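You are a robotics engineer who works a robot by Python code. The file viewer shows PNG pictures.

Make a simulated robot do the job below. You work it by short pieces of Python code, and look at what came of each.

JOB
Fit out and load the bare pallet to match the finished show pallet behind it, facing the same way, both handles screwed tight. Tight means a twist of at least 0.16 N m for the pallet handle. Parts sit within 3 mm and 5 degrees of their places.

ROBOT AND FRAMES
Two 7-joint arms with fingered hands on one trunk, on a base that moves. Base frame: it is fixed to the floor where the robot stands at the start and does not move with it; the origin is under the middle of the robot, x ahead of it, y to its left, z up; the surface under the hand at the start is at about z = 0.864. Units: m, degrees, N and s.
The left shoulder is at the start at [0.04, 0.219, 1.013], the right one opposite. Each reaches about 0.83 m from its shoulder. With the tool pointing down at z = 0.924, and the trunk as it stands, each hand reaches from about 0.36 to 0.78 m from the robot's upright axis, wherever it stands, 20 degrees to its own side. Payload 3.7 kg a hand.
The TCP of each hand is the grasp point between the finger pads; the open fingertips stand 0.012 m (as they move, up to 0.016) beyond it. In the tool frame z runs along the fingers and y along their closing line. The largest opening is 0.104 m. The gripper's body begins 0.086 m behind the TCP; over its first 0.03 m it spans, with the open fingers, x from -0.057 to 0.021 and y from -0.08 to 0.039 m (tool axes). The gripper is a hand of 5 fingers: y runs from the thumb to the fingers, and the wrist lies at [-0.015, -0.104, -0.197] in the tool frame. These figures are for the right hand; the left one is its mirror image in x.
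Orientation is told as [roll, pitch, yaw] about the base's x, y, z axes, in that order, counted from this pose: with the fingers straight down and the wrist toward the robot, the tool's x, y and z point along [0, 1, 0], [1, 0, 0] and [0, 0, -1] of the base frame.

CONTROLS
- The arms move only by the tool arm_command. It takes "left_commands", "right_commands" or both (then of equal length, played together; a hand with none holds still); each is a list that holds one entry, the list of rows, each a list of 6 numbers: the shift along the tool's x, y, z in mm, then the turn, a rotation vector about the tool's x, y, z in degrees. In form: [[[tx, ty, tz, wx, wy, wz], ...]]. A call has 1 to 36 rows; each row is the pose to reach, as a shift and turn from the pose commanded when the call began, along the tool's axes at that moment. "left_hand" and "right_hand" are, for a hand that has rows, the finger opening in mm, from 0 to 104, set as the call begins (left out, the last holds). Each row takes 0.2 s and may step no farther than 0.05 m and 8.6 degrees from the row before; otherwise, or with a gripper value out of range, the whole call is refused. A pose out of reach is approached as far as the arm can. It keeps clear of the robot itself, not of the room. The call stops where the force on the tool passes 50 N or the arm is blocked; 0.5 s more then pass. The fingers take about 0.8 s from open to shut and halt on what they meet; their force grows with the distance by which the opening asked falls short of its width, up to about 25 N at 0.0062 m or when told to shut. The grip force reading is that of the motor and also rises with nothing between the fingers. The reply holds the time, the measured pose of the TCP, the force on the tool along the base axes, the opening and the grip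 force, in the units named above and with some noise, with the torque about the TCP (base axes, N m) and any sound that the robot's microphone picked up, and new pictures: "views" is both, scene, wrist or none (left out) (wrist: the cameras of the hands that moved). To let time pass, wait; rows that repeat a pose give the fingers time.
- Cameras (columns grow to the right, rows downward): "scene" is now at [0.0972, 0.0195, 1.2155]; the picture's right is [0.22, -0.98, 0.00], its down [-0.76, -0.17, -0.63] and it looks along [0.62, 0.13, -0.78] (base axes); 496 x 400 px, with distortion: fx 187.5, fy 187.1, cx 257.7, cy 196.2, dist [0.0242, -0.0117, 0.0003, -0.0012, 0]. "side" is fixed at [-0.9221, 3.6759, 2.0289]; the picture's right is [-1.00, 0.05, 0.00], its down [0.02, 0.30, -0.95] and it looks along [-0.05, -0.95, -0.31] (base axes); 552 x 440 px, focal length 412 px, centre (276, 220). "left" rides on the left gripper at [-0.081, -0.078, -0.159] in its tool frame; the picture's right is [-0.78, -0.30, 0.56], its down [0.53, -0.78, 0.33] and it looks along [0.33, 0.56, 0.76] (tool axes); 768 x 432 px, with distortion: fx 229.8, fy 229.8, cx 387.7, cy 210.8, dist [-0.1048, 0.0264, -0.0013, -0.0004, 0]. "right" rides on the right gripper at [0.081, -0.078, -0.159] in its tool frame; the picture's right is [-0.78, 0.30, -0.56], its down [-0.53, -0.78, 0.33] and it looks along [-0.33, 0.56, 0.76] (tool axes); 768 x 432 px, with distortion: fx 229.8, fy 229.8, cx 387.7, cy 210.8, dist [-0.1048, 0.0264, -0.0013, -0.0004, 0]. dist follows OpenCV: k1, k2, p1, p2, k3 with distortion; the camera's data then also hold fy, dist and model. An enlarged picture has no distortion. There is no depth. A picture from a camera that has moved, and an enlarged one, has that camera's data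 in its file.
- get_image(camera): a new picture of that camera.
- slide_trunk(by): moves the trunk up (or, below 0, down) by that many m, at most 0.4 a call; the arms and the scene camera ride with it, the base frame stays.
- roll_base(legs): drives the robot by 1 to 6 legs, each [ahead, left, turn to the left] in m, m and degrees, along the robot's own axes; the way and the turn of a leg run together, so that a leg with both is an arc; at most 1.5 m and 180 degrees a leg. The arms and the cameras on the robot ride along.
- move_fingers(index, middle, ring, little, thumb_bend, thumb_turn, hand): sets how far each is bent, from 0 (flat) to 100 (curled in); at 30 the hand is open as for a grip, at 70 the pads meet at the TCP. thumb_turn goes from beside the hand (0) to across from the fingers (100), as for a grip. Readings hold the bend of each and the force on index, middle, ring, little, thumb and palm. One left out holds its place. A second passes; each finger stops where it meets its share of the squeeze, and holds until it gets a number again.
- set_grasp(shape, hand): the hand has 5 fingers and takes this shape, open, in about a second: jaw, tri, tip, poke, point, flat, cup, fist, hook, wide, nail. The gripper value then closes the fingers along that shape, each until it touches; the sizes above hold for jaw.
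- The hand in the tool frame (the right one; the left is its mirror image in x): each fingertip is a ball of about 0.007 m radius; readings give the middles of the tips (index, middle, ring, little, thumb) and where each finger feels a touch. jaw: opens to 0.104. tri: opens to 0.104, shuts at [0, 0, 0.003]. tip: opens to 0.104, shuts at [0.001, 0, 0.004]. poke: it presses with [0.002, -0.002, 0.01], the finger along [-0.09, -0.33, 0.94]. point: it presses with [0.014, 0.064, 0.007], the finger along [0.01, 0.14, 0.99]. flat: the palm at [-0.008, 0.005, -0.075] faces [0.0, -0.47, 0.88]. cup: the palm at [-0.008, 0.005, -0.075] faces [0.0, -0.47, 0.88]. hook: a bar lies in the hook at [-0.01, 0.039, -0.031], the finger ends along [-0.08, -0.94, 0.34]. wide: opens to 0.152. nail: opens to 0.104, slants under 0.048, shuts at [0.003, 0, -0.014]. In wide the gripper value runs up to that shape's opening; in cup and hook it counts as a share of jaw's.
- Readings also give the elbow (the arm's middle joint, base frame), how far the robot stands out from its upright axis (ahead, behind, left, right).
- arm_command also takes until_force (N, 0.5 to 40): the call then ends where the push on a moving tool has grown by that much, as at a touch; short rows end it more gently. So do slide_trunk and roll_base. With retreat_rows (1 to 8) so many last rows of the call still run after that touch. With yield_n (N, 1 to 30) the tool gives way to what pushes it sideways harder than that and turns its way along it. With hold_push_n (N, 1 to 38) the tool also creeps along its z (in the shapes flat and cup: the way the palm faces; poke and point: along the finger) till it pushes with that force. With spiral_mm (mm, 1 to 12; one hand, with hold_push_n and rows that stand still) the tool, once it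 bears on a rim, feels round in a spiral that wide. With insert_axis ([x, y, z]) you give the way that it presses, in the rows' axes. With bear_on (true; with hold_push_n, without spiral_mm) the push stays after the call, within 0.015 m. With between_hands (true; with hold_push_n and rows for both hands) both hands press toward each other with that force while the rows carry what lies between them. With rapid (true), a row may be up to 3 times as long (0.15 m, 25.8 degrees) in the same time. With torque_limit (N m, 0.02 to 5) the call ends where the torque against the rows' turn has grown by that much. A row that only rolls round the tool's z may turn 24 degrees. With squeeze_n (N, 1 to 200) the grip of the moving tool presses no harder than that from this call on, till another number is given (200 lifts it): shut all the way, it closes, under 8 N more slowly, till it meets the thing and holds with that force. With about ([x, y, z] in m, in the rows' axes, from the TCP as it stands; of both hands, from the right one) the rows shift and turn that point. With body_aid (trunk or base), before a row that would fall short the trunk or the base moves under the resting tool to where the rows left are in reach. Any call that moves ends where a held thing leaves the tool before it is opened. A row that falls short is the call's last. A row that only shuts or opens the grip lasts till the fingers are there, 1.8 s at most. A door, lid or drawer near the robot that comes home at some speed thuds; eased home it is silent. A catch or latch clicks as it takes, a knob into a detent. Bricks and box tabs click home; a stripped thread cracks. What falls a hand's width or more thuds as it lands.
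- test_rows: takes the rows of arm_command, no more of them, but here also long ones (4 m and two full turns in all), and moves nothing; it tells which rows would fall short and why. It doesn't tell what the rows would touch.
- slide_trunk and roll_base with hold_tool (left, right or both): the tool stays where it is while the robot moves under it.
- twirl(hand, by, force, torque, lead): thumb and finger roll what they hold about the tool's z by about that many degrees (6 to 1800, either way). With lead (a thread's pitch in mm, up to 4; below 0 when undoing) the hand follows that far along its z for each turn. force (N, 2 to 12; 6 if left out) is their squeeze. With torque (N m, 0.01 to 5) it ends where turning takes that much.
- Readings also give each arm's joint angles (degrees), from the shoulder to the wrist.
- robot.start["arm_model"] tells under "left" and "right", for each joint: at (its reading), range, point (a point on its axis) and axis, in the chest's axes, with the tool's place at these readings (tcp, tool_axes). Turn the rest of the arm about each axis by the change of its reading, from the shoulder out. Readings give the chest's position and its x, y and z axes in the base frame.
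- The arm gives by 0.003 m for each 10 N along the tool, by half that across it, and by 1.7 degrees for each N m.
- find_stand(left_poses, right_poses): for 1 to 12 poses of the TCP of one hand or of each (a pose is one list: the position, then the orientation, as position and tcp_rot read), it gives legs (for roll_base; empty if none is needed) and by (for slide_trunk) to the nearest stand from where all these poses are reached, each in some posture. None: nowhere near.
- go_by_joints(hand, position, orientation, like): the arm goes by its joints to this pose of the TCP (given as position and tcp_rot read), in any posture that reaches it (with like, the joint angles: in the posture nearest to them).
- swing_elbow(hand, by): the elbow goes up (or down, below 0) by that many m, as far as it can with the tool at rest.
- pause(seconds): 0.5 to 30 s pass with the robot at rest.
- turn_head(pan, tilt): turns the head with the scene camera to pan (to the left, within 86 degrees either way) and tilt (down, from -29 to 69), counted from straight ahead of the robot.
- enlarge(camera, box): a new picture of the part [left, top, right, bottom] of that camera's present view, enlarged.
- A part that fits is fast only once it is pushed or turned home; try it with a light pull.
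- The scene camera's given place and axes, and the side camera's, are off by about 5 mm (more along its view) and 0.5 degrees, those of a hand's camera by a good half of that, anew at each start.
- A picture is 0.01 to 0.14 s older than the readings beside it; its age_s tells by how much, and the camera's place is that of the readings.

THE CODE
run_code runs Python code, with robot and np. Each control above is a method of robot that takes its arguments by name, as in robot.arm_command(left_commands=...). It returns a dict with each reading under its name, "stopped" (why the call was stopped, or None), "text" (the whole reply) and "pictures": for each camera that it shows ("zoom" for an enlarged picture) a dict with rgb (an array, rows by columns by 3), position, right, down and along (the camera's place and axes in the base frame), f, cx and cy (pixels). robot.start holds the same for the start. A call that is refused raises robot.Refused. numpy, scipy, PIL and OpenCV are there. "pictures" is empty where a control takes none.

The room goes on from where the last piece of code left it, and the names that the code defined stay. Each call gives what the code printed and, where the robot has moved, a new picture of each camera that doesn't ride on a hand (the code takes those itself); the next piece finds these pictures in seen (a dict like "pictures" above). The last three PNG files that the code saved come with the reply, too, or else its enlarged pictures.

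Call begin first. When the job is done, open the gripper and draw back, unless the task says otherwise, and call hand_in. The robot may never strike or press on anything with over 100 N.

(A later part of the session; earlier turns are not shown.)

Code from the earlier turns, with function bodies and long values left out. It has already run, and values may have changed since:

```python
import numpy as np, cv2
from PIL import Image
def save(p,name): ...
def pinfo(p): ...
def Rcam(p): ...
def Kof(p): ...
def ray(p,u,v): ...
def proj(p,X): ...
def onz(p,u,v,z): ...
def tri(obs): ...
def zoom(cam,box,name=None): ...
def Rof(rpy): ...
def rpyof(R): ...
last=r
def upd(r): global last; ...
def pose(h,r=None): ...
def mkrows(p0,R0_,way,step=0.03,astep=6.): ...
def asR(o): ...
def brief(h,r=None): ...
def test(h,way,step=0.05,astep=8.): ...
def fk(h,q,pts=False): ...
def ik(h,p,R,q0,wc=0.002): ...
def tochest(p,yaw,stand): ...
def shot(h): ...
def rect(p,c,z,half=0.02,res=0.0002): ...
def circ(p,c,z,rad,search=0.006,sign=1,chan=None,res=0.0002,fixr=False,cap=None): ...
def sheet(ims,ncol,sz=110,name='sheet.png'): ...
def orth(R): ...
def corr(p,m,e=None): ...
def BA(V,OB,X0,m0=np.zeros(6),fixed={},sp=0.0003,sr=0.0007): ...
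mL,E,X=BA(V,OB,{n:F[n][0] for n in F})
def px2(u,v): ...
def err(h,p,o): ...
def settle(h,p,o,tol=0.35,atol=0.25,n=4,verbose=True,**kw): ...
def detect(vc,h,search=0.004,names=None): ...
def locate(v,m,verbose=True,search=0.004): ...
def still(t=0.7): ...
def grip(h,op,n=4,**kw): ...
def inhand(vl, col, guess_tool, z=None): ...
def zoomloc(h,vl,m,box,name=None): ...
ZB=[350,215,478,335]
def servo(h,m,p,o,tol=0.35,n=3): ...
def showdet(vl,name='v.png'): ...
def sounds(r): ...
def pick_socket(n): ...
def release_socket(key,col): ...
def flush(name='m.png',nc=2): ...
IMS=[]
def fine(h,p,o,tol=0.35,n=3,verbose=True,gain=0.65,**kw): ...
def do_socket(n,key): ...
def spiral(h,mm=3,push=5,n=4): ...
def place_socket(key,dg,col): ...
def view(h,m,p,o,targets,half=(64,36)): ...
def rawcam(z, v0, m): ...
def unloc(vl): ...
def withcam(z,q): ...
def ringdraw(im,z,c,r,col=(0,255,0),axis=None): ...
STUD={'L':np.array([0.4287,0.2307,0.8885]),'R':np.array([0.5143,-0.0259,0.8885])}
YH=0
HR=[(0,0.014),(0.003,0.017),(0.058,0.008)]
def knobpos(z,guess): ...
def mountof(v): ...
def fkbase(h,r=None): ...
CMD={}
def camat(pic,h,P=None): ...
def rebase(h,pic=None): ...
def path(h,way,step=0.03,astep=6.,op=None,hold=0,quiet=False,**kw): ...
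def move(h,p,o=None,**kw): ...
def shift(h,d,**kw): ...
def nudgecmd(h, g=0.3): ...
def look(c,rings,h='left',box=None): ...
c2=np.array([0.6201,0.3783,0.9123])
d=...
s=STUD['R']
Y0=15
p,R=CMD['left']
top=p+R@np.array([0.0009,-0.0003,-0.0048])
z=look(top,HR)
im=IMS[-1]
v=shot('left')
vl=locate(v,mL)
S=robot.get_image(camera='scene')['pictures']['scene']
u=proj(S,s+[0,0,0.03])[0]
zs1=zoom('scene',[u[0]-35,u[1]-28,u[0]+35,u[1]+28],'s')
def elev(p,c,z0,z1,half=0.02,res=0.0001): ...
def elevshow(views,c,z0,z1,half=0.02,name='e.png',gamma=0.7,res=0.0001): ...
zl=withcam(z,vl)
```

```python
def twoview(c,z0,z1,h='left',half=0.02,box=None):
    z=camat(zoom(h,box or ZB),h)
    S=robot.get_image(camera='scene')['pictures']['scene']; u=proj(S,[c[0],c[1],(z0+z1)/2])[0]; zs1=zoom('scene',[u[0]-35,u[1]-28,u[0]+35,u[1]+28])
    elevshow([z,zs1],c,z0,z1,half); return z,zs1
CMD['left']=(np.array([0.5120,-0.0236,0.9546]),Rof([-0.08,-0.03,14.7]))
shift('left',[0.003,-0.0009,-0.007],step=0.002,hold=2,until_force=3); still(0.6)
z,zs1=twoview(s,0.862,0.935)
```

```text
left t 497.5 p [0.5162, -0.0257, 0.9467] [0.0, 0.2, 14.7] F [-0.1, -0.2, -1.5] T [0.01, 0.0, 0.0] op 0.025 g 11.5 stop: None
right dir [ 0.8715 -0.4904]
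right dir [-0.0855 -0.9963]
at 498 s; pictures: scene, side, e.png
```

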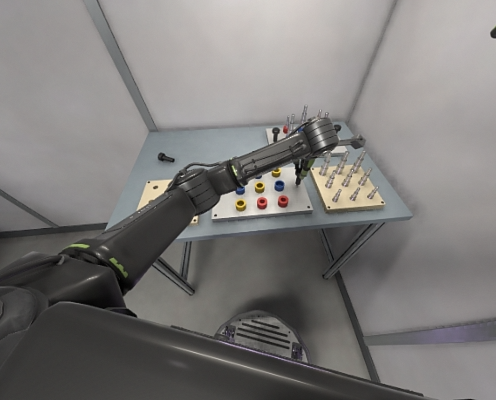

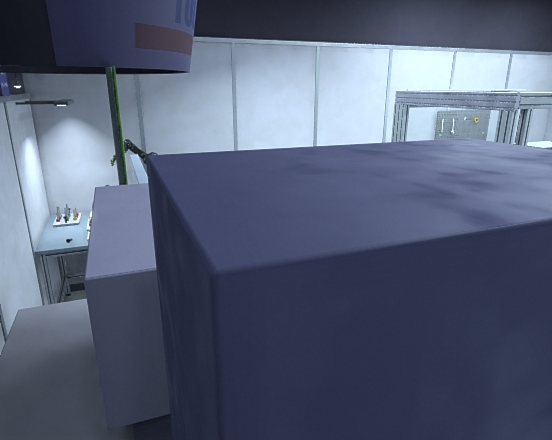

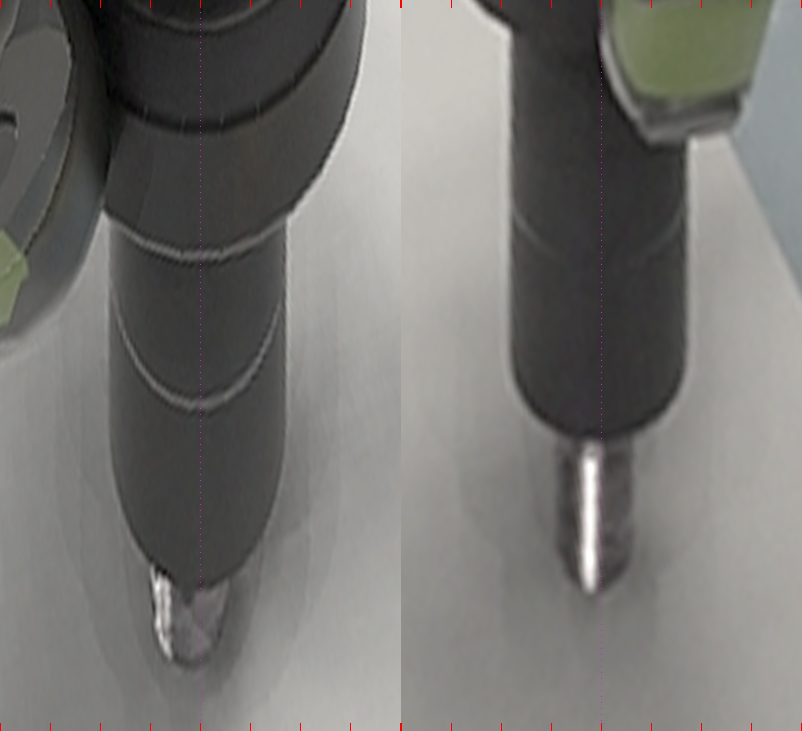

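```python
shift('left',[-0.0007,0.0004,-0.002],step=0.001,hold=1,until_force=3)
r=shift('left',[0,0,-0.014],step=0.001,until_force=3); still(0.6); brief('left'); print(CMD['left'][0],last['left_mean force'])
z,zs1=twoview(s,0.862,0.935)
```

```text
left t 499.1 p [0.5151, -0.0251, 0.9456] [0.0, 0.1, 14.7] F [0.5, 0.1, 0.1] T [-0.02, 0.02, -0.01] op 0.025 g 12.3 stop: None
left t 502.2 p [0.5147, -0.0248, 0.9341] [0.0, 0.1, 14.6] F [0.3, 0.0, -0.4] T [0.01, -0.03, -0.03] op 0.0253 g 11.8 stop: stopped in row 13 (left hand): the force on the tool changed by as much as was asked; the commanded pose now lies on the row's line, as far along as the tool got
left t 502.8 p [0.5147, -0.0248, 0.9341] [0.0, 0.1, 14.6] F [0.7, -0.9, -0.7] T [-0.02, 0.02, -0.05] op 0.0253 g 12.1 stop: None
[ 0.5142 -0.0252  0.9343] [0.35, -0.62, -0.38]
right dir [ 0.8706 -0.4921]
right dir [-0.0851 -0.9964]
at 503 s; pictures: scene, side, e.png
```

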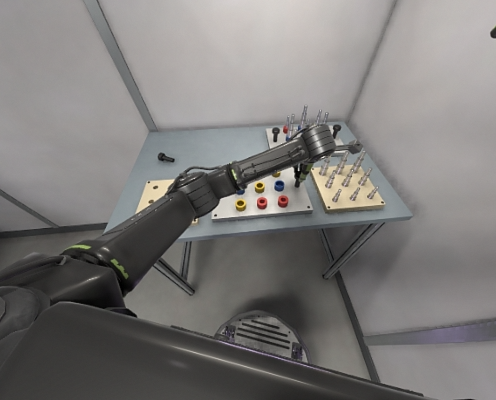

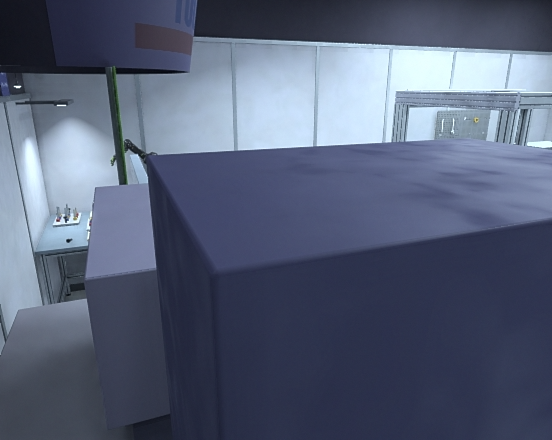

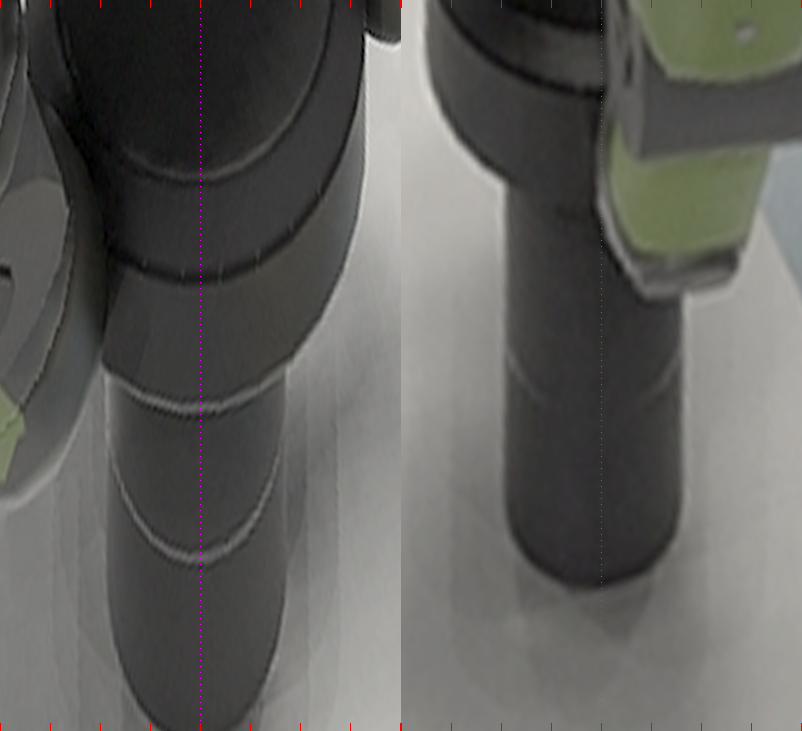

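```python
def wrist_turn(h,deg,stepdeg=6,**kw):
    n=int(np.ceil(abs(deg)/stepdeg)); rows=[[0,0,0,0,0,deg*(i+1)/n] for i in range(n)]
    r=upd(robot.arm_command(**{h+'_commands':[rows]},**kw)); sounds(r); rebase(h); brief(h); return r
r=upd(robot.arm_command(left_commands=[[[0,0,0,0,0,0]]*6],hold_push_n=3)); brief('left'); print(r.get('left_mean force'))
r=wrist_turn('left',80,4,hold_push_n=3,torque_limit=0.15); print(r['text'][:700]); still(0.6); brief('left')
z,zs1=twoview(s,0.862,0.935)
```

```text
left t 504.5 p [0.5149, -0.0248, 0.9338] [-0.1, 0.1, 14.7] F [-0.8, -2.2, 2.7] T [0.01, -0.05, 0.05] op 0.0256 g 11.7 stop: None
[-0.03, -1.34, 2.46]
left t 508.9 p [0.5135, -0.0251, 0.9337] [0.0, -0.1, -65.2] F [-2.0, -1.8, 1.7] T [-0.01, 0.0, 0.01] op 0.0256 g 12.2 stop: None
clock: 508.9
left_position: [0.5135, -0.0251, 0.9337]
left_tcp_rot: [0.0, -0.1, -65.2]
left_force: [-2.0, -1.8, 1.7]
left_ft_torque: [-0.01, 0.0, 0.01]
left_opening: 0.0256
left_gripper_force: 12.2
left_shape: tri
left_bend: [60.0, 60.0, 100.0, 100.0, 59.0, 100.0]
left_finger forces: [7.2, 5.8, 0.0, 0.0, 11.6, 0.0]
left_fingertips: [[-0.0085, 0.0194, 0.004], [0.0087, 0.0203, 0.0039], [0.0247, -0.0037, -0.0659], [0.0369, -0.0037, -0.0702], [0.0001, -0.0224, 0.0029]]
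left_touch: [[-0.0066, 0.0149, 0.0038], [0.0069, 0.0148, 0.0039], -, -, [0.0003, -0.0167, 0.0022]]
left_joint angles: [65.5, 12.2, -56.6, 69.4, 69.3, -69.9, -20.4]
left_elbow: [0.2729, 0.2711, 1.0679]
right_position: [0.3581, -0.2
left t 509.5 p [0.5136, -0.0251, 0.9337] [0.0, -0.1, -65.2] F [-2.3, -0.8, 1.5] T [0.0, 0.02, 0.02] op 0.0256 g 12.3 stop: None
right dir [-0.335  -0.9422]
right dir [-0.086  -0.9963]
at 510 s; pictures: scene, side, e.png
```

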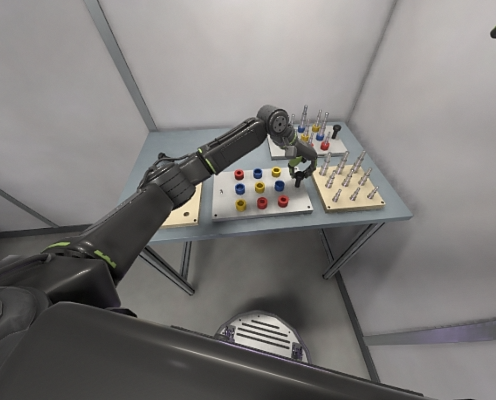

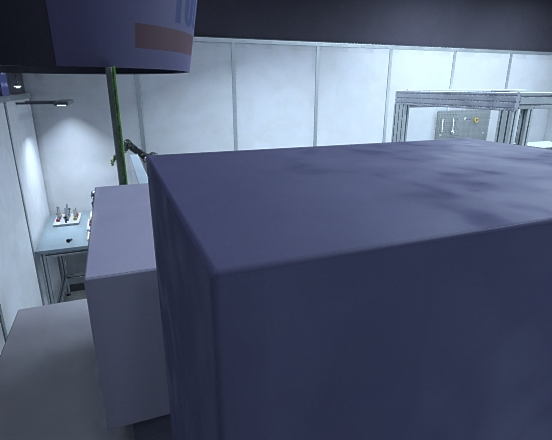

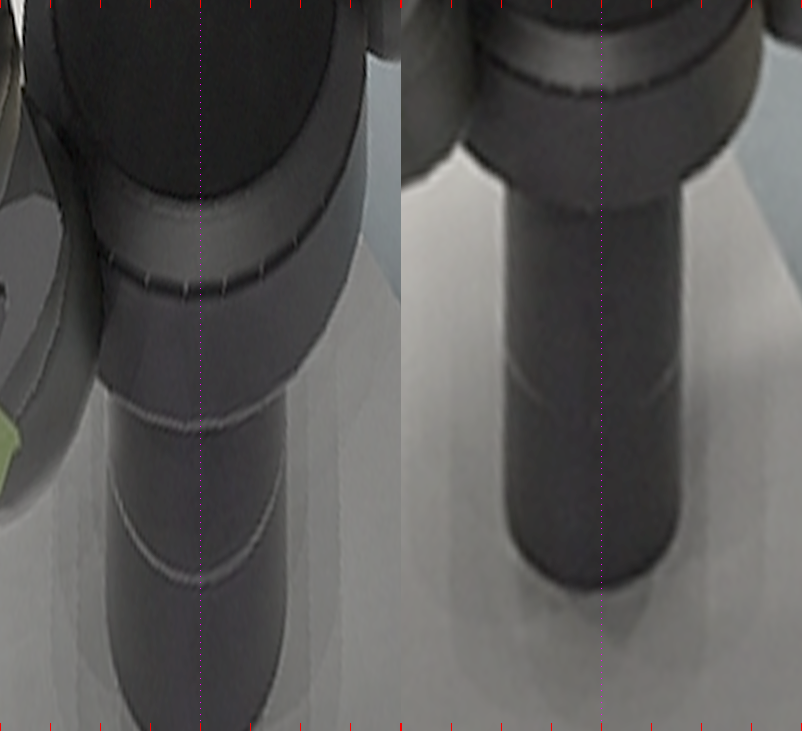

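```python
grip('left',52); rebase('left')
kt=np.array([s[0],s[1],0.9385])
move('left',[s[0],s[1],0.97],None,step=0.004,quiet=True)
move('left',[s[0],s[1],0.975],-20,astep=4,hold=1,quiet=True)
upd(robot.set_grasp(shape='tip',hand='left')); grip('left',52,n=3); still(0.5); nudgecmd('left',0.5)
move('left',[s[0],s[1],0.95],-20,step=0.004,hold=2,until_force=3); still(0.6)
HR=[(0,0.014),(0.003,0.017),(0.058,0.009)]
z=look(kt,HR); d=knobpos(z,kt); print('knob rel',(d['C']-CMD['left'][0])*1000); flush()
```

```text
left t 511.4 p [0.5155, -0.0252, 0.9329] [0.0, 0.0, -65.1] F [-0.8, 0.2, -0.5] T [0.01, -0.01, -0.05] op 0.0519 g 0.1 stop: None
   fing [0.1, 0.0, 0.0, 0.0, 0.0, 0.1] [[-0.0088, 0.0322, 0.0042], [0.0085, 0.0333, 0.0042], [0.0009, -0.0339, 0.0028]]
left t 519.4 p [0.5127, -0.0252, 0.9746] [-0.1, 0.0, -20.3] F [-0.3, -0.1, -0.3] T [0.01, 0.01, -0.02] op 0.0516 g 0.0 stop: None
   fing [0.1, 0.0, 0.1, 0.0, 0.1, 0.0] [[-0.0003, 0.0328, 0.0048], [0.0085, -0.004, -0.0461], [-0.0002, -0.034, 0.0035]]
left t 522.1 p [0.5136, -0.0261, 0.9489] [0.0, 0.1, -19.8] F [-0.1, -0.6, -0.6] T [-0.01, -0.02, 0.03] op 0.0516 g 0.1 stop: None
knob rel [  1.4999   1.7952 -11.5   ]
at 523 s; pictures: scene, side, m.png
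```

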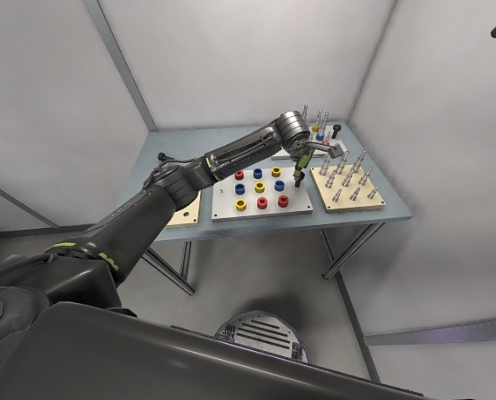

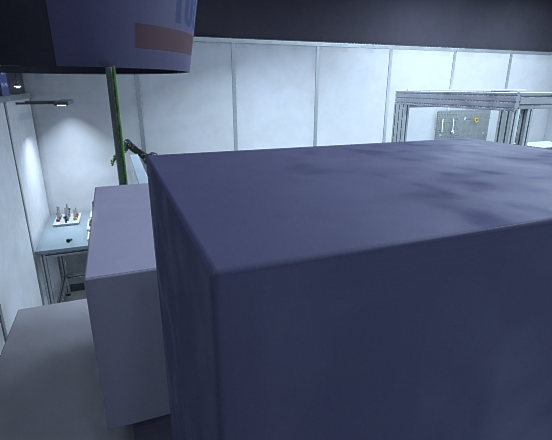

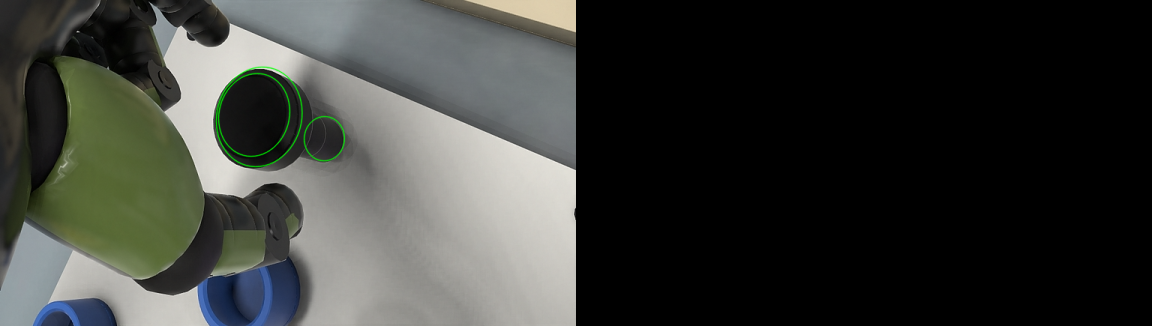

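```python
def knobsil(z,c):
    d=circ(z,c,c[2]-0.003,0.0169,search=0.004,sign=1,res=0.0001,fixr=True); return d
d=knobsil(z,kt); print((d['C']-CMD['left'][0])*1000)
move('left',[d['C'][0],d['C'][1],0.9335],-20,step=0.003,hold=2,until_force=3); still(0.6)
z=look([d['C'][0],d['C'][1],kt[2]],HR); d=knobsil(z,kt); print((d['C']-CMD['left'][0])*1000)
r=upd(robot.twirl(hand='left',by=360,force=6,torque=0.12,lead=1.25)); print(r['text']); print(r.keys())
rebase('left'); look([d['C'][0],d['C'][1],kt[2]],HR); flush()
z,zs1=twoview(s,0.862,0.935)
```

```text
[  0.5204   1.2545 -14.5   ]
left t 524.4 p [0.5143, -0.0248, 0.9335] [0.0, 0.1, -19.8] F [0.1, 0.3, -0.2] T [0.01, 0.01, 0.04] op 0.0516 g 0.0 stop: None
[ 0.5364 -0.2866  2.    ]
clock: 550.4
left_position: [0.5142, -0.0245, 0.9318]
left_tcp_rot: [-0.1, 0.2, -19.7]
left_force: [0.1, 0.4, 0.3]
left_mean force: [0.9, -0.48, 0.12]
left_ft_torque: [0.02, -0.01, 0.0]
left_opening: 0.0353
left_gripper_force: 0.0
left_shape: tip
left_bend: [54.0, 96.0, 97.0, 98.0, 56.0, 100.0]
left_finger forces: [0.0, 0.0, 0.1, 0.1, 0.0, 0.0]
left_fingertips: [[-0.0006, 0.0266, 0.0047], [0.0082, -0.0039, -0.0511], [0.0256, -0.0078, -0.0592], [0.0369, -0.0078, -0.0647], [0.0005, -0.0274, 0.003]]
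left_joint angles: [63.4, 11.4, -61.7, 83.4, 36.4, -78.4, 39.9]
left_elbow: [0.2647, 0.2655, 1.0536]
right_position: [0.3585, -0.2256, 1.3305]
right_tcp_rot: [-0.1, 0.1, 0.0]
right_force: [0.5, -0.7, 0.7]
right_mean force: [-0.02, 0.03, -0.04]
right_ft_torque: [-0.02, 0.03, 0.01]
right_opening: 0.1038
right_gripper_force: 0.0
right_shape: jaw
right_bend: [30.0, 30.0, 30.0, 30.0, 30.0, 97.0]
right_finger forces: [0.1, 0.0, 0.0, 0.1, 0.0, 0.0]
right_fingertips: [[0.0059, 0.0581, 0.0039], [-0.0114, 0.0581, 0.0038], [-0.0287, 0.0589, -0.001], [-0.0433, 0.0578, -0.0195], [0.0001, -0.0594, 0.0017]]
right_joint angles: [134.2, 47.9, -79.5, 96.4, -83.3, 105.1, -130.1]
right_elbow: [0.1428, -0.4385, 1.3478]
trunk travel left (down, up): [-0.424, 0.047]
robot x, y, heading: [-0.0599, 0.0006, -0.0]
stands out: [0.622, 0.327, 0.337, 0.514]
chest position: [-0.0572, -0.0007, 1.1857]
chest axes: [[1.0, -0.0001, -0.0024], [0.0001, 1.0, 0.0012], [0.0024, -0.0012, 1.0]]
head pan, tilt: [12.4, 51.0]
fingers rolled: 357.0
strokes: 11
dict_keys(['stopped', 'text', 'clock', 'left_position', 'left_tcp_rot', 'left_force', 'left_mean force', 'left_ft_torque', 'left_opening', 'left_gripper_force', 'left_shape', 'left_bend', 'left_finger forces', 'left_fingertips', 'left_joint angles', 'left_elbow', 'right_position', 'right_tcp_rot', 'right_force', 'right_mean force', 'right_ft_torque', 'right_opening', 'right_gripper_force', 'right_shape', 'right_bend', 'right_finger forces', 'right_fingertips', 'right_joint angles', 'right_elbow', 'trunk travel left (down, up)', 'robot x, y, heading', 'stands out', 'chest position', 'chest axes', 'head pan, tilt', 'fingers rolled', 'strokes', 'pictures'])
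right dir [ 0.4335 -0.9012]
right dir [-0.0861 -0.9963]
at 550 s; pictures: scene, side, m.png, e.png
```

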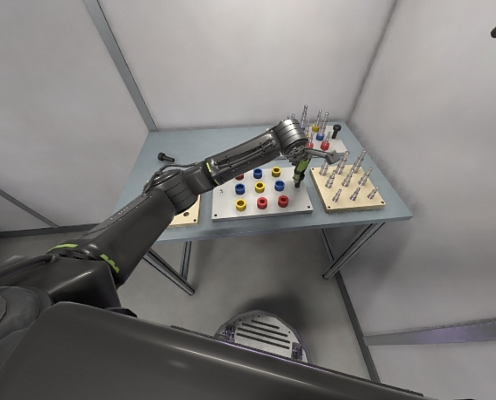

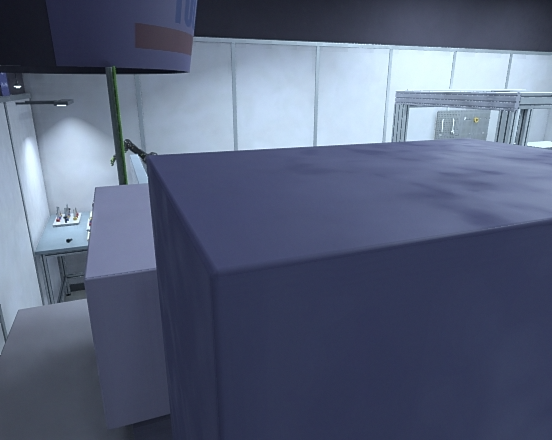

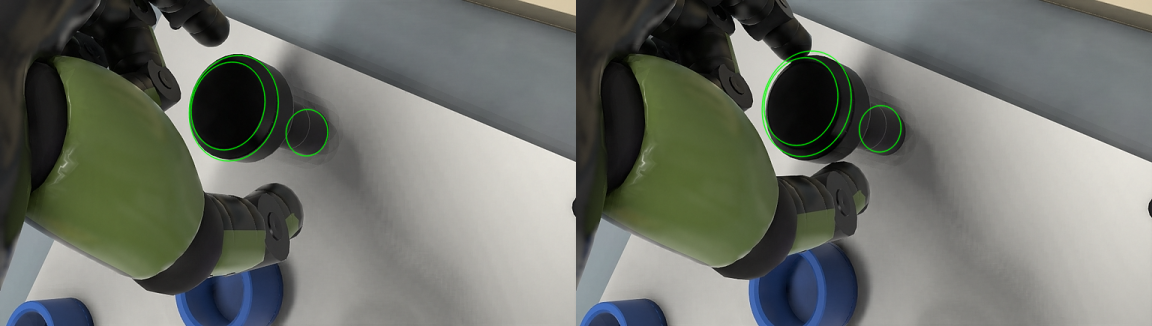

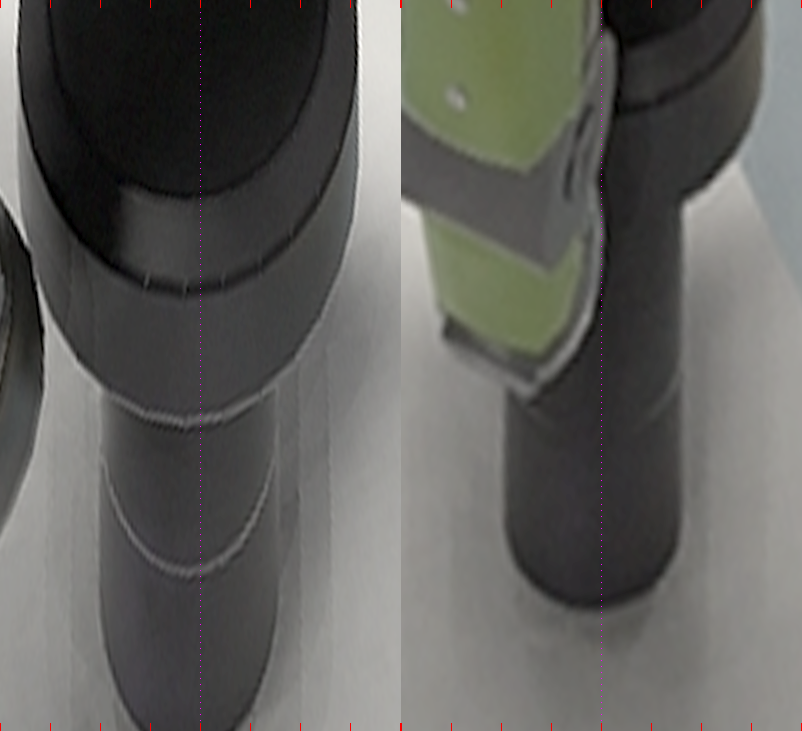

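```python
def twirl(h,by,**kw):
    r=upd(robot.twirl(hand=h,by=by,**kw)); sounds(r); rebase(h); brief(h); print('   ',r['text'].split('head pan')[1].split('\n')[1:]); return r
r=twirl('left',900,force=6,torque=0.12,lead=1.25)
z=look([*CMD['left'][0][:2],CMD['left'][0][2]+0.005],HR); flush()
z,zs1=twoview(s,0.862,0.935)
```

```text
left t 608.0 p [0.5139, -0.0243, 0.9315] [0.0, 0.5, -43.4] F [-0.1, 0.6, -0.6] T [0.0, 0.03, 0.01] op 0.0407 g 0.2 stop: the twist at the wrist rose to the torque asked for
    ['fingers rolled: 761.0', 'strokes: 22', 'stopped: the twist at the wrist rose to the torque asked for']
right dir [ 0.039  -0.9992]
right dir [-0.0865 -0.9962]
at 608 s; pictures: scene, side, m.png, e.png
```

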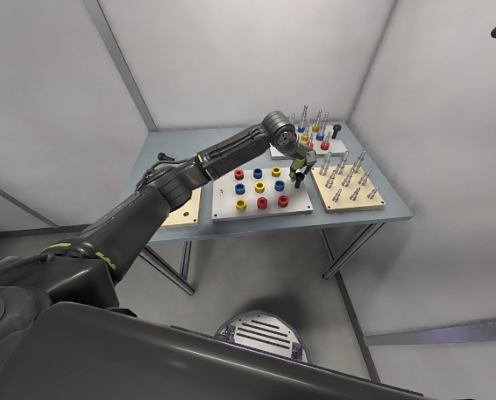

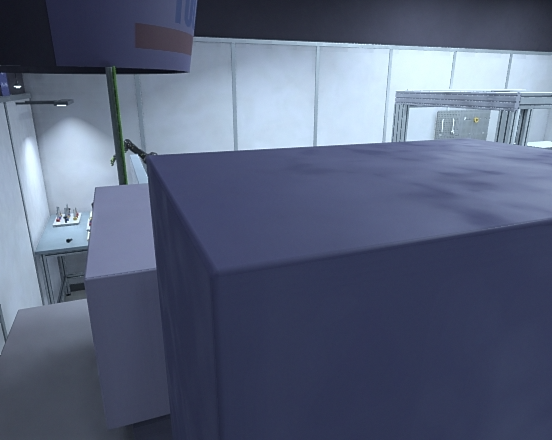

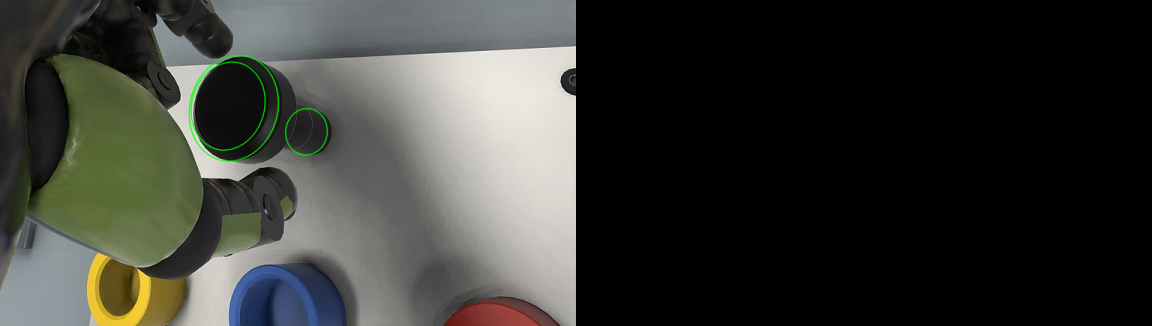

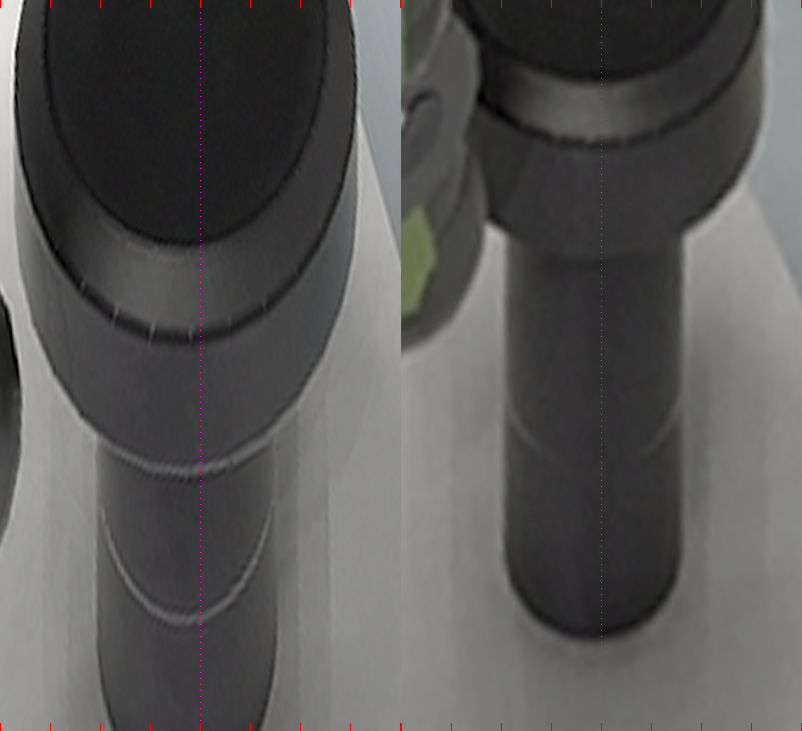

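```python
def meanFT(h,n=5):
    F=[];T=[]
    for i in range(n):
        r=still(0.5); F.append(r[h+'_mean force']); T.append(r[h+'_ft_torque'])
    return np.mean(F,0),np.mean(T,0)
def regrip_tri(h,s,ktz,yaw):
    grip(h,52,n=2); move(h,[s[0],s[1],0.97],None,step=0.005,quiet=True)
    move(h,[s[0],s[1],0.975],yaw,astep=4,hold=1,quiet=True)
    upd(robot.set_grasp(shape='tri',hand=h)); grip(h,54,n=3); still(0.5); nudgecmd(h,0.5)
    move(h,[s[0],s[1],ktz+0.01],yaw,step=0.004,hold=2,until_force=3,quiet=True); still(0.6)
    kt=np.array([s[0],s[1],ktz]); z=look(kt,HR,h); d=knobsil(z,kt); print('knob rel',(d['C']-CMD[h][0])*1000)
    move(h,[d['C'][0],d['C'][1],ktz-0.005],yaw,step=0.003,hold=2,until_force=3); still(0.6)
def tighten(h,target=0.25,maxdeg=50):
    F0,T0=meanFT(h); print('zero',F0,T0)
    grip(h,0,squeeze_n=20); F,T=meanFT(h,3); print('gripped',F-F0,T-T0)
    tot=0; tz=0
    while tot<maxdeg:
        stp=3 if tz<0.12 else 1.5
        r=upd(robot.arm_command(**{h+'_commands':[[[0,0,0,0,0,stp/2],[0,0,0,0,0,stp]]]})); sounds(r); tot+=stp
        F,T=meanFT(h,3); tz=(T-T0)[2]; print(tot,last[h+'_tcp_rot'],'Tz',round(tz,3),'F',(F-F0).round(1),last[h+'_finger forces'])
        if abs(tz)>=target:
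            F,T=meanFT(h,6); tz=(T-T0)[2]; print('   confirm',round(tz,3))
            if abs(tz)>=target-0.015: break
        tz=abs(tz)
    rebase(h)
regrip_tri('left',s,0.9330,-10)
tighten('left'); look([*CMD['left'][0][:2],0.933],HR); flush()
```

```text
left t 609.0 p [0.514, -0.0243, 0.9315] [0.0, 0.5, -43.4] F [0.7, -0.1, -0.3] T [0.02, 0.02, 0.01] op 0.0496 g 0.0 stop: None
   fing [0.1, 0.0, 0.1, 0.1, 0.0, 0.0] [[-0.0006, 0.033, 0.0037], [0.0098, -0.0044, -0.0467], [-0.0001, -0.034, 0.003]]
left t 615.9 p [0.5145, -0.0255, 0.9767] [0.1, 0.0, -9.7] F [-0.1, 0.1, 0.1] T [0.0, -0.05, 0.02] op 0.0534 g 0.1 stop: None
   fing [0.1, 0.1, 0.0, 0.1, 0.0, 0.0] [[-0.0092, 0.0332, 0.0038], [0.0084, 0.0343, 0.0041], [0.0005, -0.0345, 0.0032]]
knob rel [  1.252    2.1993 -13.    ]
left t 621.2 p [0.5161, -0.0245, 0.9269] [0.1, 0.0, -9.7] F [-0.7, 0.8, -0.9] T [0.01, -0.02, 0.0] op 0.0535 g 0.0 stop: None
zero [ 0.268  0.026 -0.114] [-0.016  0.01  -0.008]
left t 626.5 p [0.5157, -0.0245, 0.9265] [0.1, 0.0, -9.8] F [-0.6, 0.1, -0.6] T [0.02, -0.01, -0.01] op 0.0248 g 20.1 stop: None
   fing [8.4, 7.3, 0.0, 0.0, 18.5, 0.0] [[-0.0089, 0.0189, 0.0036], [0.0101, 0.018, 0.0045], [-0.0002, -0.0223, 0.0034]]
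gripped [-1.9013  0.5207  0.154 ] [ 0.006  -0.0167 -0.0387]
3 [0.0, -0.4, -12.7] Tz 0.031 F [-2.3  2.1 -0.1] [10.1, 10.4, 0.0, 0.0, 19.9, 0.1]
6 [-0.3, 0.0, -15.3] Tz 0.181 F [-1.2  1.6 -0. ] [8.0, 10.3, 0.0, 0.0, 18.4, 0.0]
7.5 [0.0, -0.3, -17.1] Tz 0.211 F [-0.7  1.2  0.3] [8.2, 10.8, 0.0, 0.1, 18.5, 0.1]
9.0 [-0.1, 0.1, -18.2] Tz 0.238 F [-0.4  0.6  0.2] [8.3, 10.7, 0.0, 0.0, 17.8, 0.0]
10.5 [0.1, -0.3, -20.0] Tz 0.255 F [-2.6 -0.   0.3] [7.1, 9.2, 0.1, 0.0, 18.5, 0.0]
   confirm 0.25
at 642 s; pictures: scene, side, m.png
```

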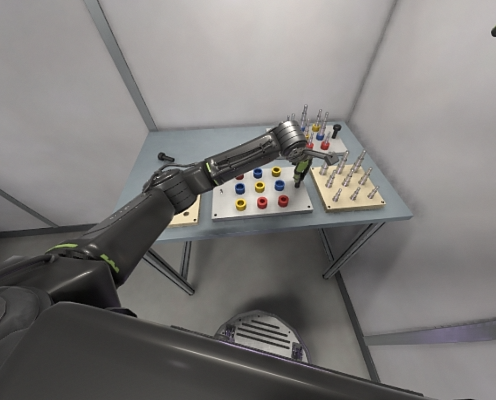

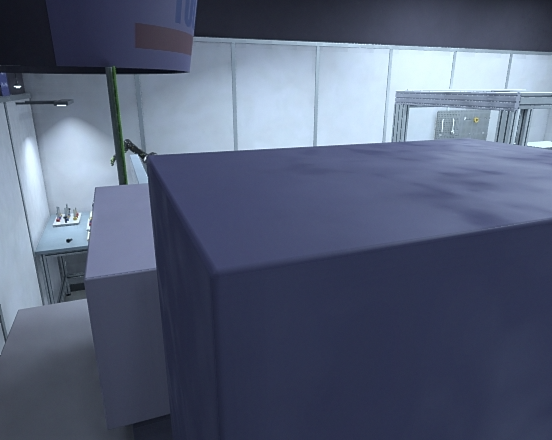

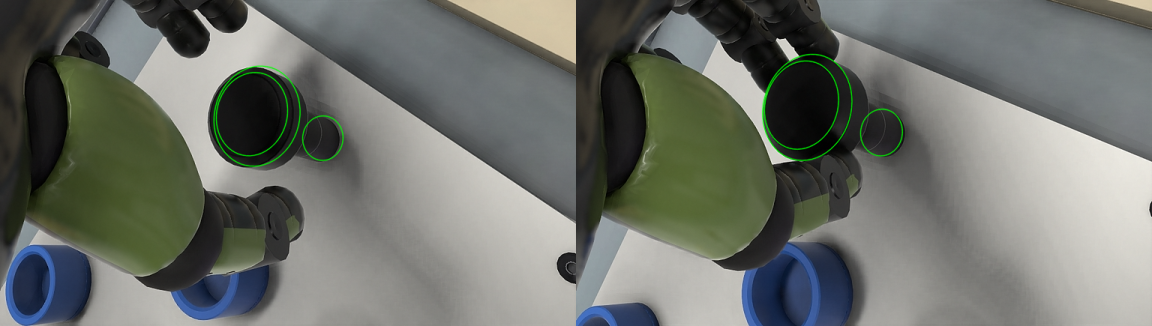

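```python
grip('left',54,n=4,squeeze_n=10); rebase('left')
shift('left',[0,0,0.03],step=0.004,quiet=True); shift('left',[0,0,0.045],step=0.015,quiet=True)
def view2(h,p,o,t,half=(64,36),step=0.02):
    move(h,p,o,hold=2,quiet=True,step=step,astep=4); still(0.8); pic=robot.get_image(camera=h)['pictures'][h]; rebase(h,pic)
    q=camat(pic,h); u=proj(q,t)[0]
    return camat(zoom(h,[u[0]-half[0],u[1]-half[1],u[0]+half[0],u[1]+half[1]]),h),q
t=np.array([0.55,0.485,0.868])
move('left',[0.5,0.25,1.01],0,step=0.02,quiet=True)
za,qa=view2('left',[0.60,0.55,0.99],0,t)
zb,qb=view2('left',[0.49,0.52,0.96],0,t)
zc,qc=view2('left',[0.60,0.46,0.97],-10,t)
Image.fromarray(np.vstack([za['rgb'],zb['rgb'],zc['rgb']])).save('m.png')
```

```text
left t 643.8 p [0.5163, -0.0258, 0.9265] [0.1, -0.1, -20.4] F [0.2, 0.1, 0.1] T [0.05, 0.0, 0.0] op 0.0543 g 0.1 stop: None
   fing [0.0, 0.0, 0.0, 0.0, 0.0, 0.1] [[-0.0082, 0.0339, 0.0038], [0.0093, 0.0344, 0.0043], [0.0008, -0.0349, 0.003]]
!! off by [-3.4 -7.5 -2. ]
at 661 s; pictures: scene, side, m.png
```

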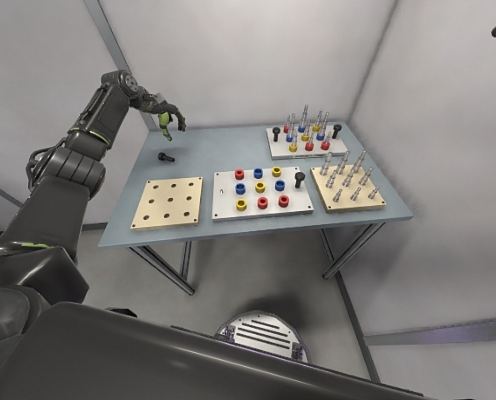

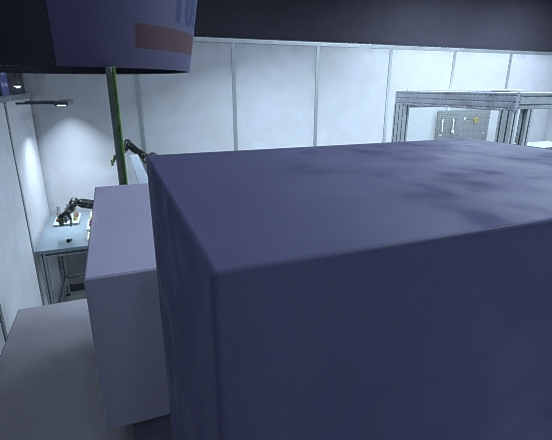

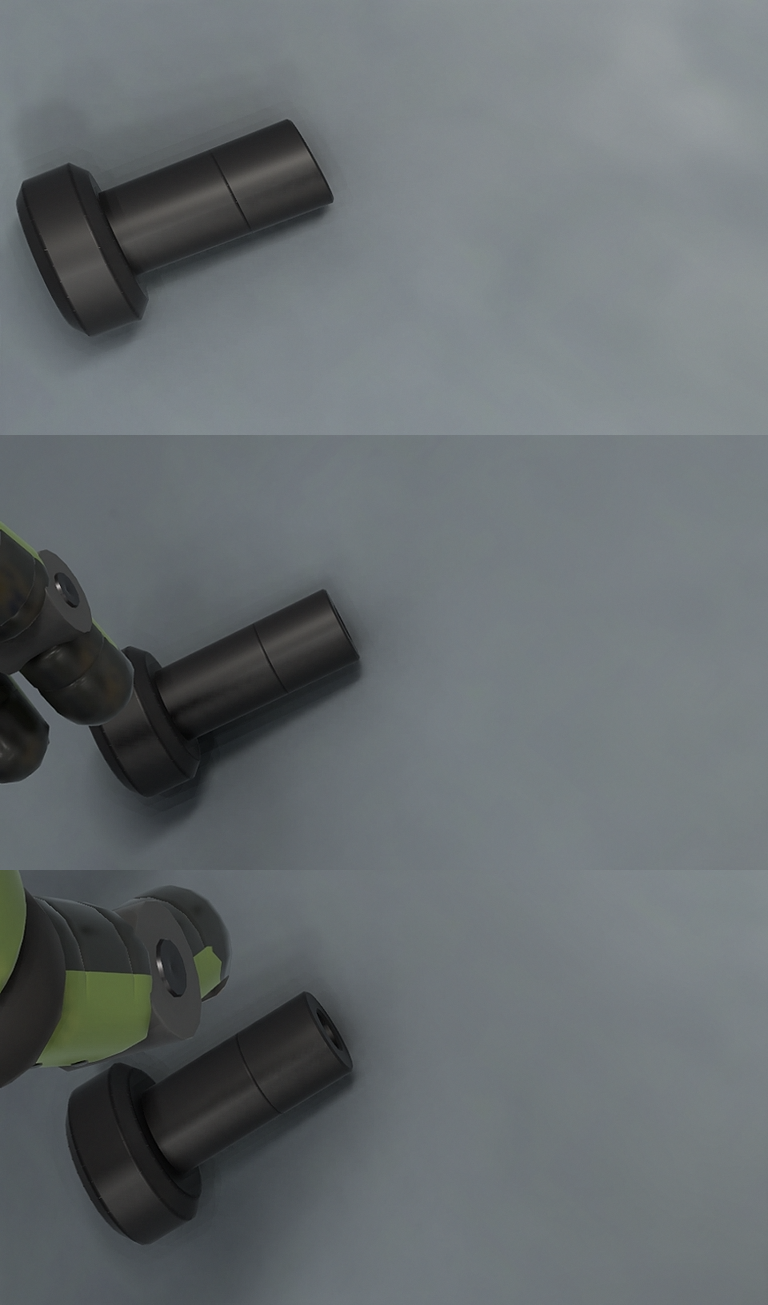

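```python
def basis(a):
    a=a/np.linalg.norm(a); u=np.cross(a,[0.3,0.5,0.81]); u/=np.linalg.norm(u); return a,u,np.cross(a,u)
def ring3(c,a,r,n=48):
    a,u,w=basis(np.array(a,float)); t=np.linspace(0,2*np.pi,n,endpoint=False); return np.array(c)+r*(np.outer(np.cos(t),u)+np.outer(np.sin(t),w))
HPARTS=[[(0,0.014),(0.003,0.017),(0.013,0.017),(0.016,0.014)],[(0.016,0.009),(0.058,0.009)]]
def hulls(z,top,a,parts=HPARTS):
    a=a/np.linalg.norm(a)
    return [cv2.convexHull(proj(z,np.vstack([ring3(top+a*d,a,r) for d,r in part])).astype(np.float32))[:,0] for part in parts]
def sil(z,top,a,parts=HPARTS):
    m=np.zeros(z['rgb'].shape[:2],np.uint8)
    for hl in hulls(z,top,a,parts): cv2.fillConvexPoly(m,(hl*16).astype(np.int32),255,cv2.LINE_AA,4)
    return m
def drawsil(z,top,a,parts=HPARTS,im=None):
    im=z['rgb'].copy() if im is None else im
    for hl in hulls(z,top,a,parts): cv2.polylines(im,[(hl*16).astype(np.int32)],True,(0,255,0),1,cv2.LINE_AA,4)
    return im
E_,e=tri([(za,310,162),(zb,343,190),(zc,328,162)]); print(E_,np.array(e))
K_,e=tri([(za,80,250),(zb,143,285),(zc,130,283)]); print(K_,np.array(e))
a=(E_-K_)/np.linalg.norm(E_-K_); print(a,np.linalg.norm(E_-K_))
top=K_-a*0.008
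Image.fromarray(np.vstack([drawsil(z,top,a) for z in (za,zb,zc)])).save('m.png')
```

```text
[0.5621 0.4896 0.8634] [0.4 0.4 0. ]
[0.5641 0.5392 0.8734] [0.7 1.1 0.5]
[-0.0388 -0.9797 -0.1967] 0.05059796556254992
at 661 s; pictures: m.png
```

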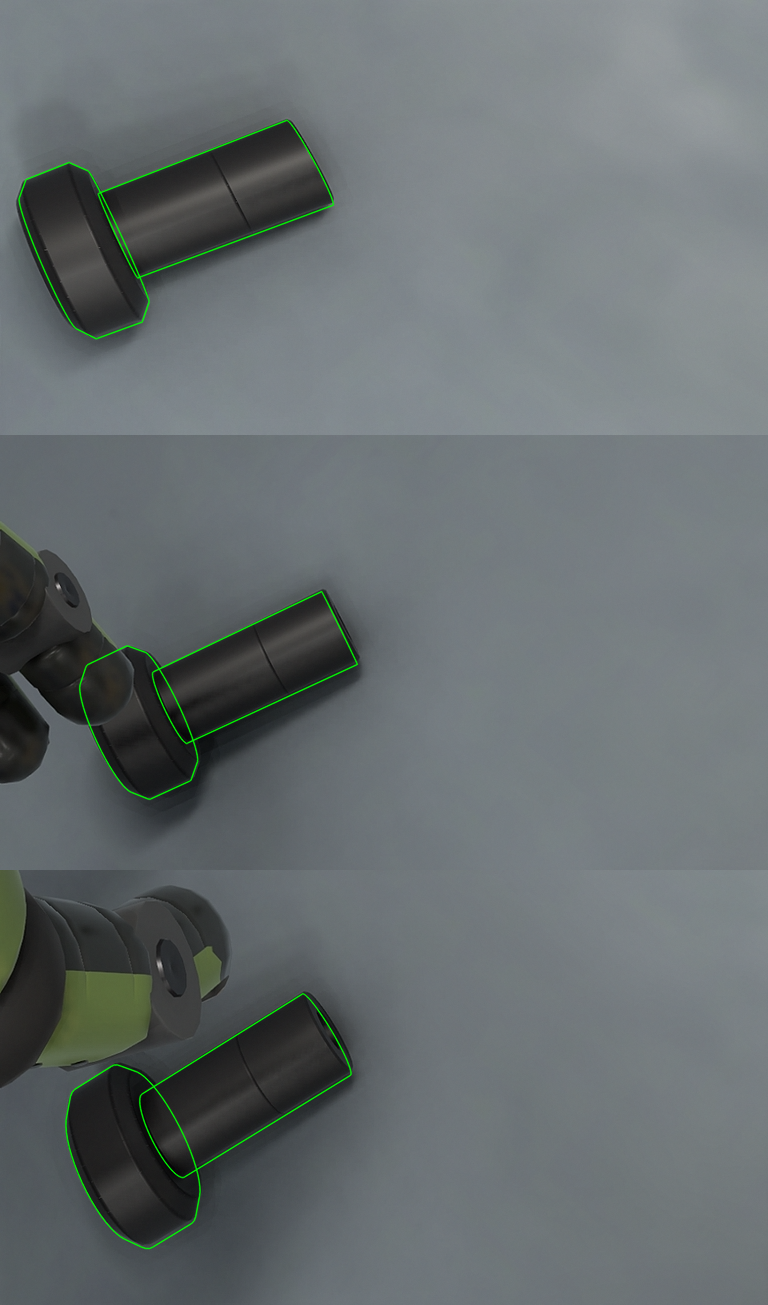

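```python
K=np.array([0.5641,0.5392,0.8730]); a=np.array([-0.0388,-0.981,-0.19]); a/=np.linalg.norm(a)
yawg=np.degrees(np.arctan2(a[0],-a[1])); print(yawg,np.degrees(np.arccos(-a[2])))
def test(h,way):
    p0,R0_=CMD[h]; way=[(np.array(p,float),R0_ if o is None else asR(o)) for p,o in way]
    return robot.test_rows(**{h+'_commands':[mkrows(p0,R0_,way,1,400)]})['text'].split('\n')[0]
sL=STUD['L']
og=[-38,0,yawg]
for yw in (10,0,-20,-50):
    of=[41,0,yw]
    print(yw,test('left',[(K+[0,0,0.1],og),(K,og),(K+[0,0,0.1],og),([0.50,0.40,1.0],[0,0,yw]),([sL[0],sL[1],0.99],of),([sL[0],sL[1],0.93],of)]))
ch=np.array(last['chest position'])
for p,o in [(K,og)]+[([sL[0],sL[1],0.935],[41,0,yw]) for yw in (10,0,-20,-50)]:
    q,e,mg=ik('left',np.array(p)-ch,asR(o),np.array(last['left_joint angles'])); print(o,q.round(),round(e,4),round(mg),(fk('left',q,True)[2][[3,5]]+ch).round(3).tolist())
```

```text
-2.2649522237133546 79.04702973671714
10 left hand would fall short: row 1, 2, 3, 4 (row 1: the arm is stretched; short by 0.057 m and 25.0 degrees; another posture of the arm reaches the last pose; with body_aid the robot looks for a place from which the rows are in reach)
0 left hand would fall short: row 1, 2, 3, 4 (row 1: the arm is stretched; short by 0.057 m and 25.0 degrees; another posture of the arm reaches the last pose; with body_aid the robot looks for a place from which the rows are in reach)
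-20 left hand would fall short: row 1, 2, 3, 4 (row 1: the arm is stretched; short by 0.057 m and 25.0 degrees; another posture of the arm reaches the last pose; with body_aid the robot looks for a place from which the rows are in reach)
-50 left hand would fall short: row 1, 2, 3, 4 (row 1: the arm is stretched; short by 0.057 m and 25.0 degrees; another posture of the arm reaches the last pose; with body_aid the robot looks for a place from which the rows are in reach)
[-38, 0, np.float64(-2.2649522237133546)] [ 66.  42.  -3.   8.  71. -67. -42.] 0.0346 6 [[0.206, 0.428, 1.107], [0.414, 0.622, 1.034]]
[41, 0, 10] [ 101.   27. -121.  107.   53.  -99.   80.] 0.0 16 [[0.27, 0.345, 1.23], [0.346, 0.096, 1.094]]
[41, 0, 0] [  96.   33. -116.  113.   42.  -98.   72.] 0.0 17 [[0.257, 0.374, 1.208], [0.324, 0.113, 1.094]]
[41, 0, -20] [ 77.  47. -94. 123.  23. -93.  45.] 0.0 21 [[0.207, 0.434, 1.132], [0.29, 0.155, 1.094]]
[41, 0, -50] [ 49.  60. -63. 128.  24. -64.   7.] 0.0 16 [[0.118, 0.485, 1.08], [0.271, 0.235, 1.094]]
at 661 s; pictures: scene, side
```

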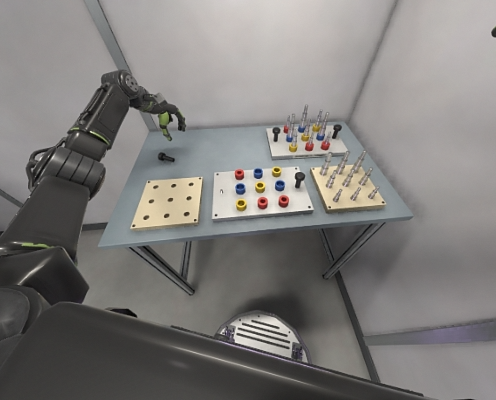

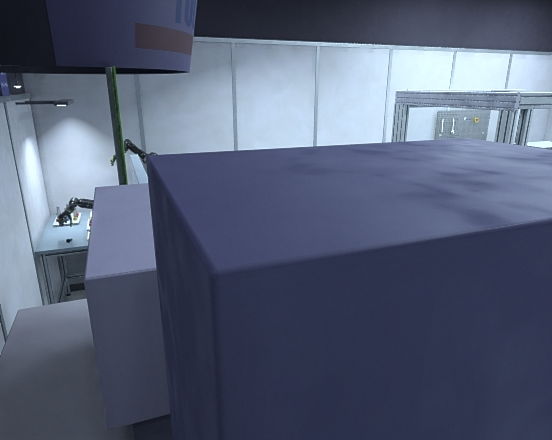

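```python
def evalstand(h,stand,poses,q0):
    q=np.array(q0,float); out=[]
    for p,o in poses:
        pc,Rc=tochest(p,o,stand); q,e,mg=ik(h,pc,Rc,q); out.append((round(e*1000),round(mg),int(q[3])))
    return out
poses=[(K+[0,0,0.08],og),(K,og),([0.5,0.4,0.99],[0,0,0]),([sL[0],sL[1],0.935],[41,0,0]),([sL[0],sL[1],0.935],[41,0,15]),([sL[0],sL[1],0.93],[0,0,10]),([sL[0],sL[1],0.93],[0,0,-70])]
for st in [(-0.06,0.08,0,1.15),(-0.03,0.08,0,1.15),(-0.03,0.08,0,1.19),(-0.03,0.1,5,1.17),(-0.02,0.04,0,1.15),(-0.05,0.14,0,1.17)]:
    print(st,evalstand('left',st,poses,last['left_joint angles']))
pl=robot.turn_head(pan=86,tilt=55)['pictures']['scene']; save(pl,'a.png'); upd(robot.turn_head(pan=15,tilt=51)); print(pinfo(pl))
```

```text
(-0.06, 0.08, 0, 1.15) [(3, 6, 8), (9, 6, 7), (0, 45, 97), (0, 19, 107), (0, 16, 96), (0, 27, 117), (0, 46, 98)]
(-0.03, 0.08, 0, 1.15) [(0, 32, 33), (0, 19, 20), (0, 39, 104), (0, 19, 113), (0, 17, 103), (0, 20, 123), (0, 38, 105)]
(-0.03, 0.08, 0, 1.19) [(0, 28, 29), (3, 6, 8), (0, 39, 104), (0, 17, 111), (0, 16, 101), (0, 21, 122), (0, 39, 104)]
(-0.03, 0.1, 5, 1.17) [(0, 29, 31), (1, 8, 9), (0, 42, 101), (0, 19, 105), (0, 16, 95), (0, 26, 118), (0, 43, 100)]
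(-0.02, 0.04, 0, 1.15) [(1, 7, 9), (7, 6, 7), (0, 41, 103), (0, 18, 119), (0, 17, 110), (0, 16, 127), (0, 37, 106)]
(-0.05, 0.14, 0, 1.17) [(0, 44, 45), (0, 34, 35), (0, 41, 103), (0, 18, 100), (0, 14, 89), (0, 29, 115), (0, 43, 100)]
{'position': [-0.0311, 0.0748, 1.3831], 'right': [0.9974, -0.0722, -0.0024], 'down': [-0.0606, -0.8173, -0.5731], 'along': [0.0394, 0.5717, -0.8195], 'f': 187.5, 'cx': 257.7, 'cy': 196.2, 'fy': 187.1, 'dist': [0.0242, -0.0117, 0.0003, -0.0012, 0.0], 'model': 'radial', 'age_s': 0.042}
at 665 s; pictures: scene, side, a.png
```

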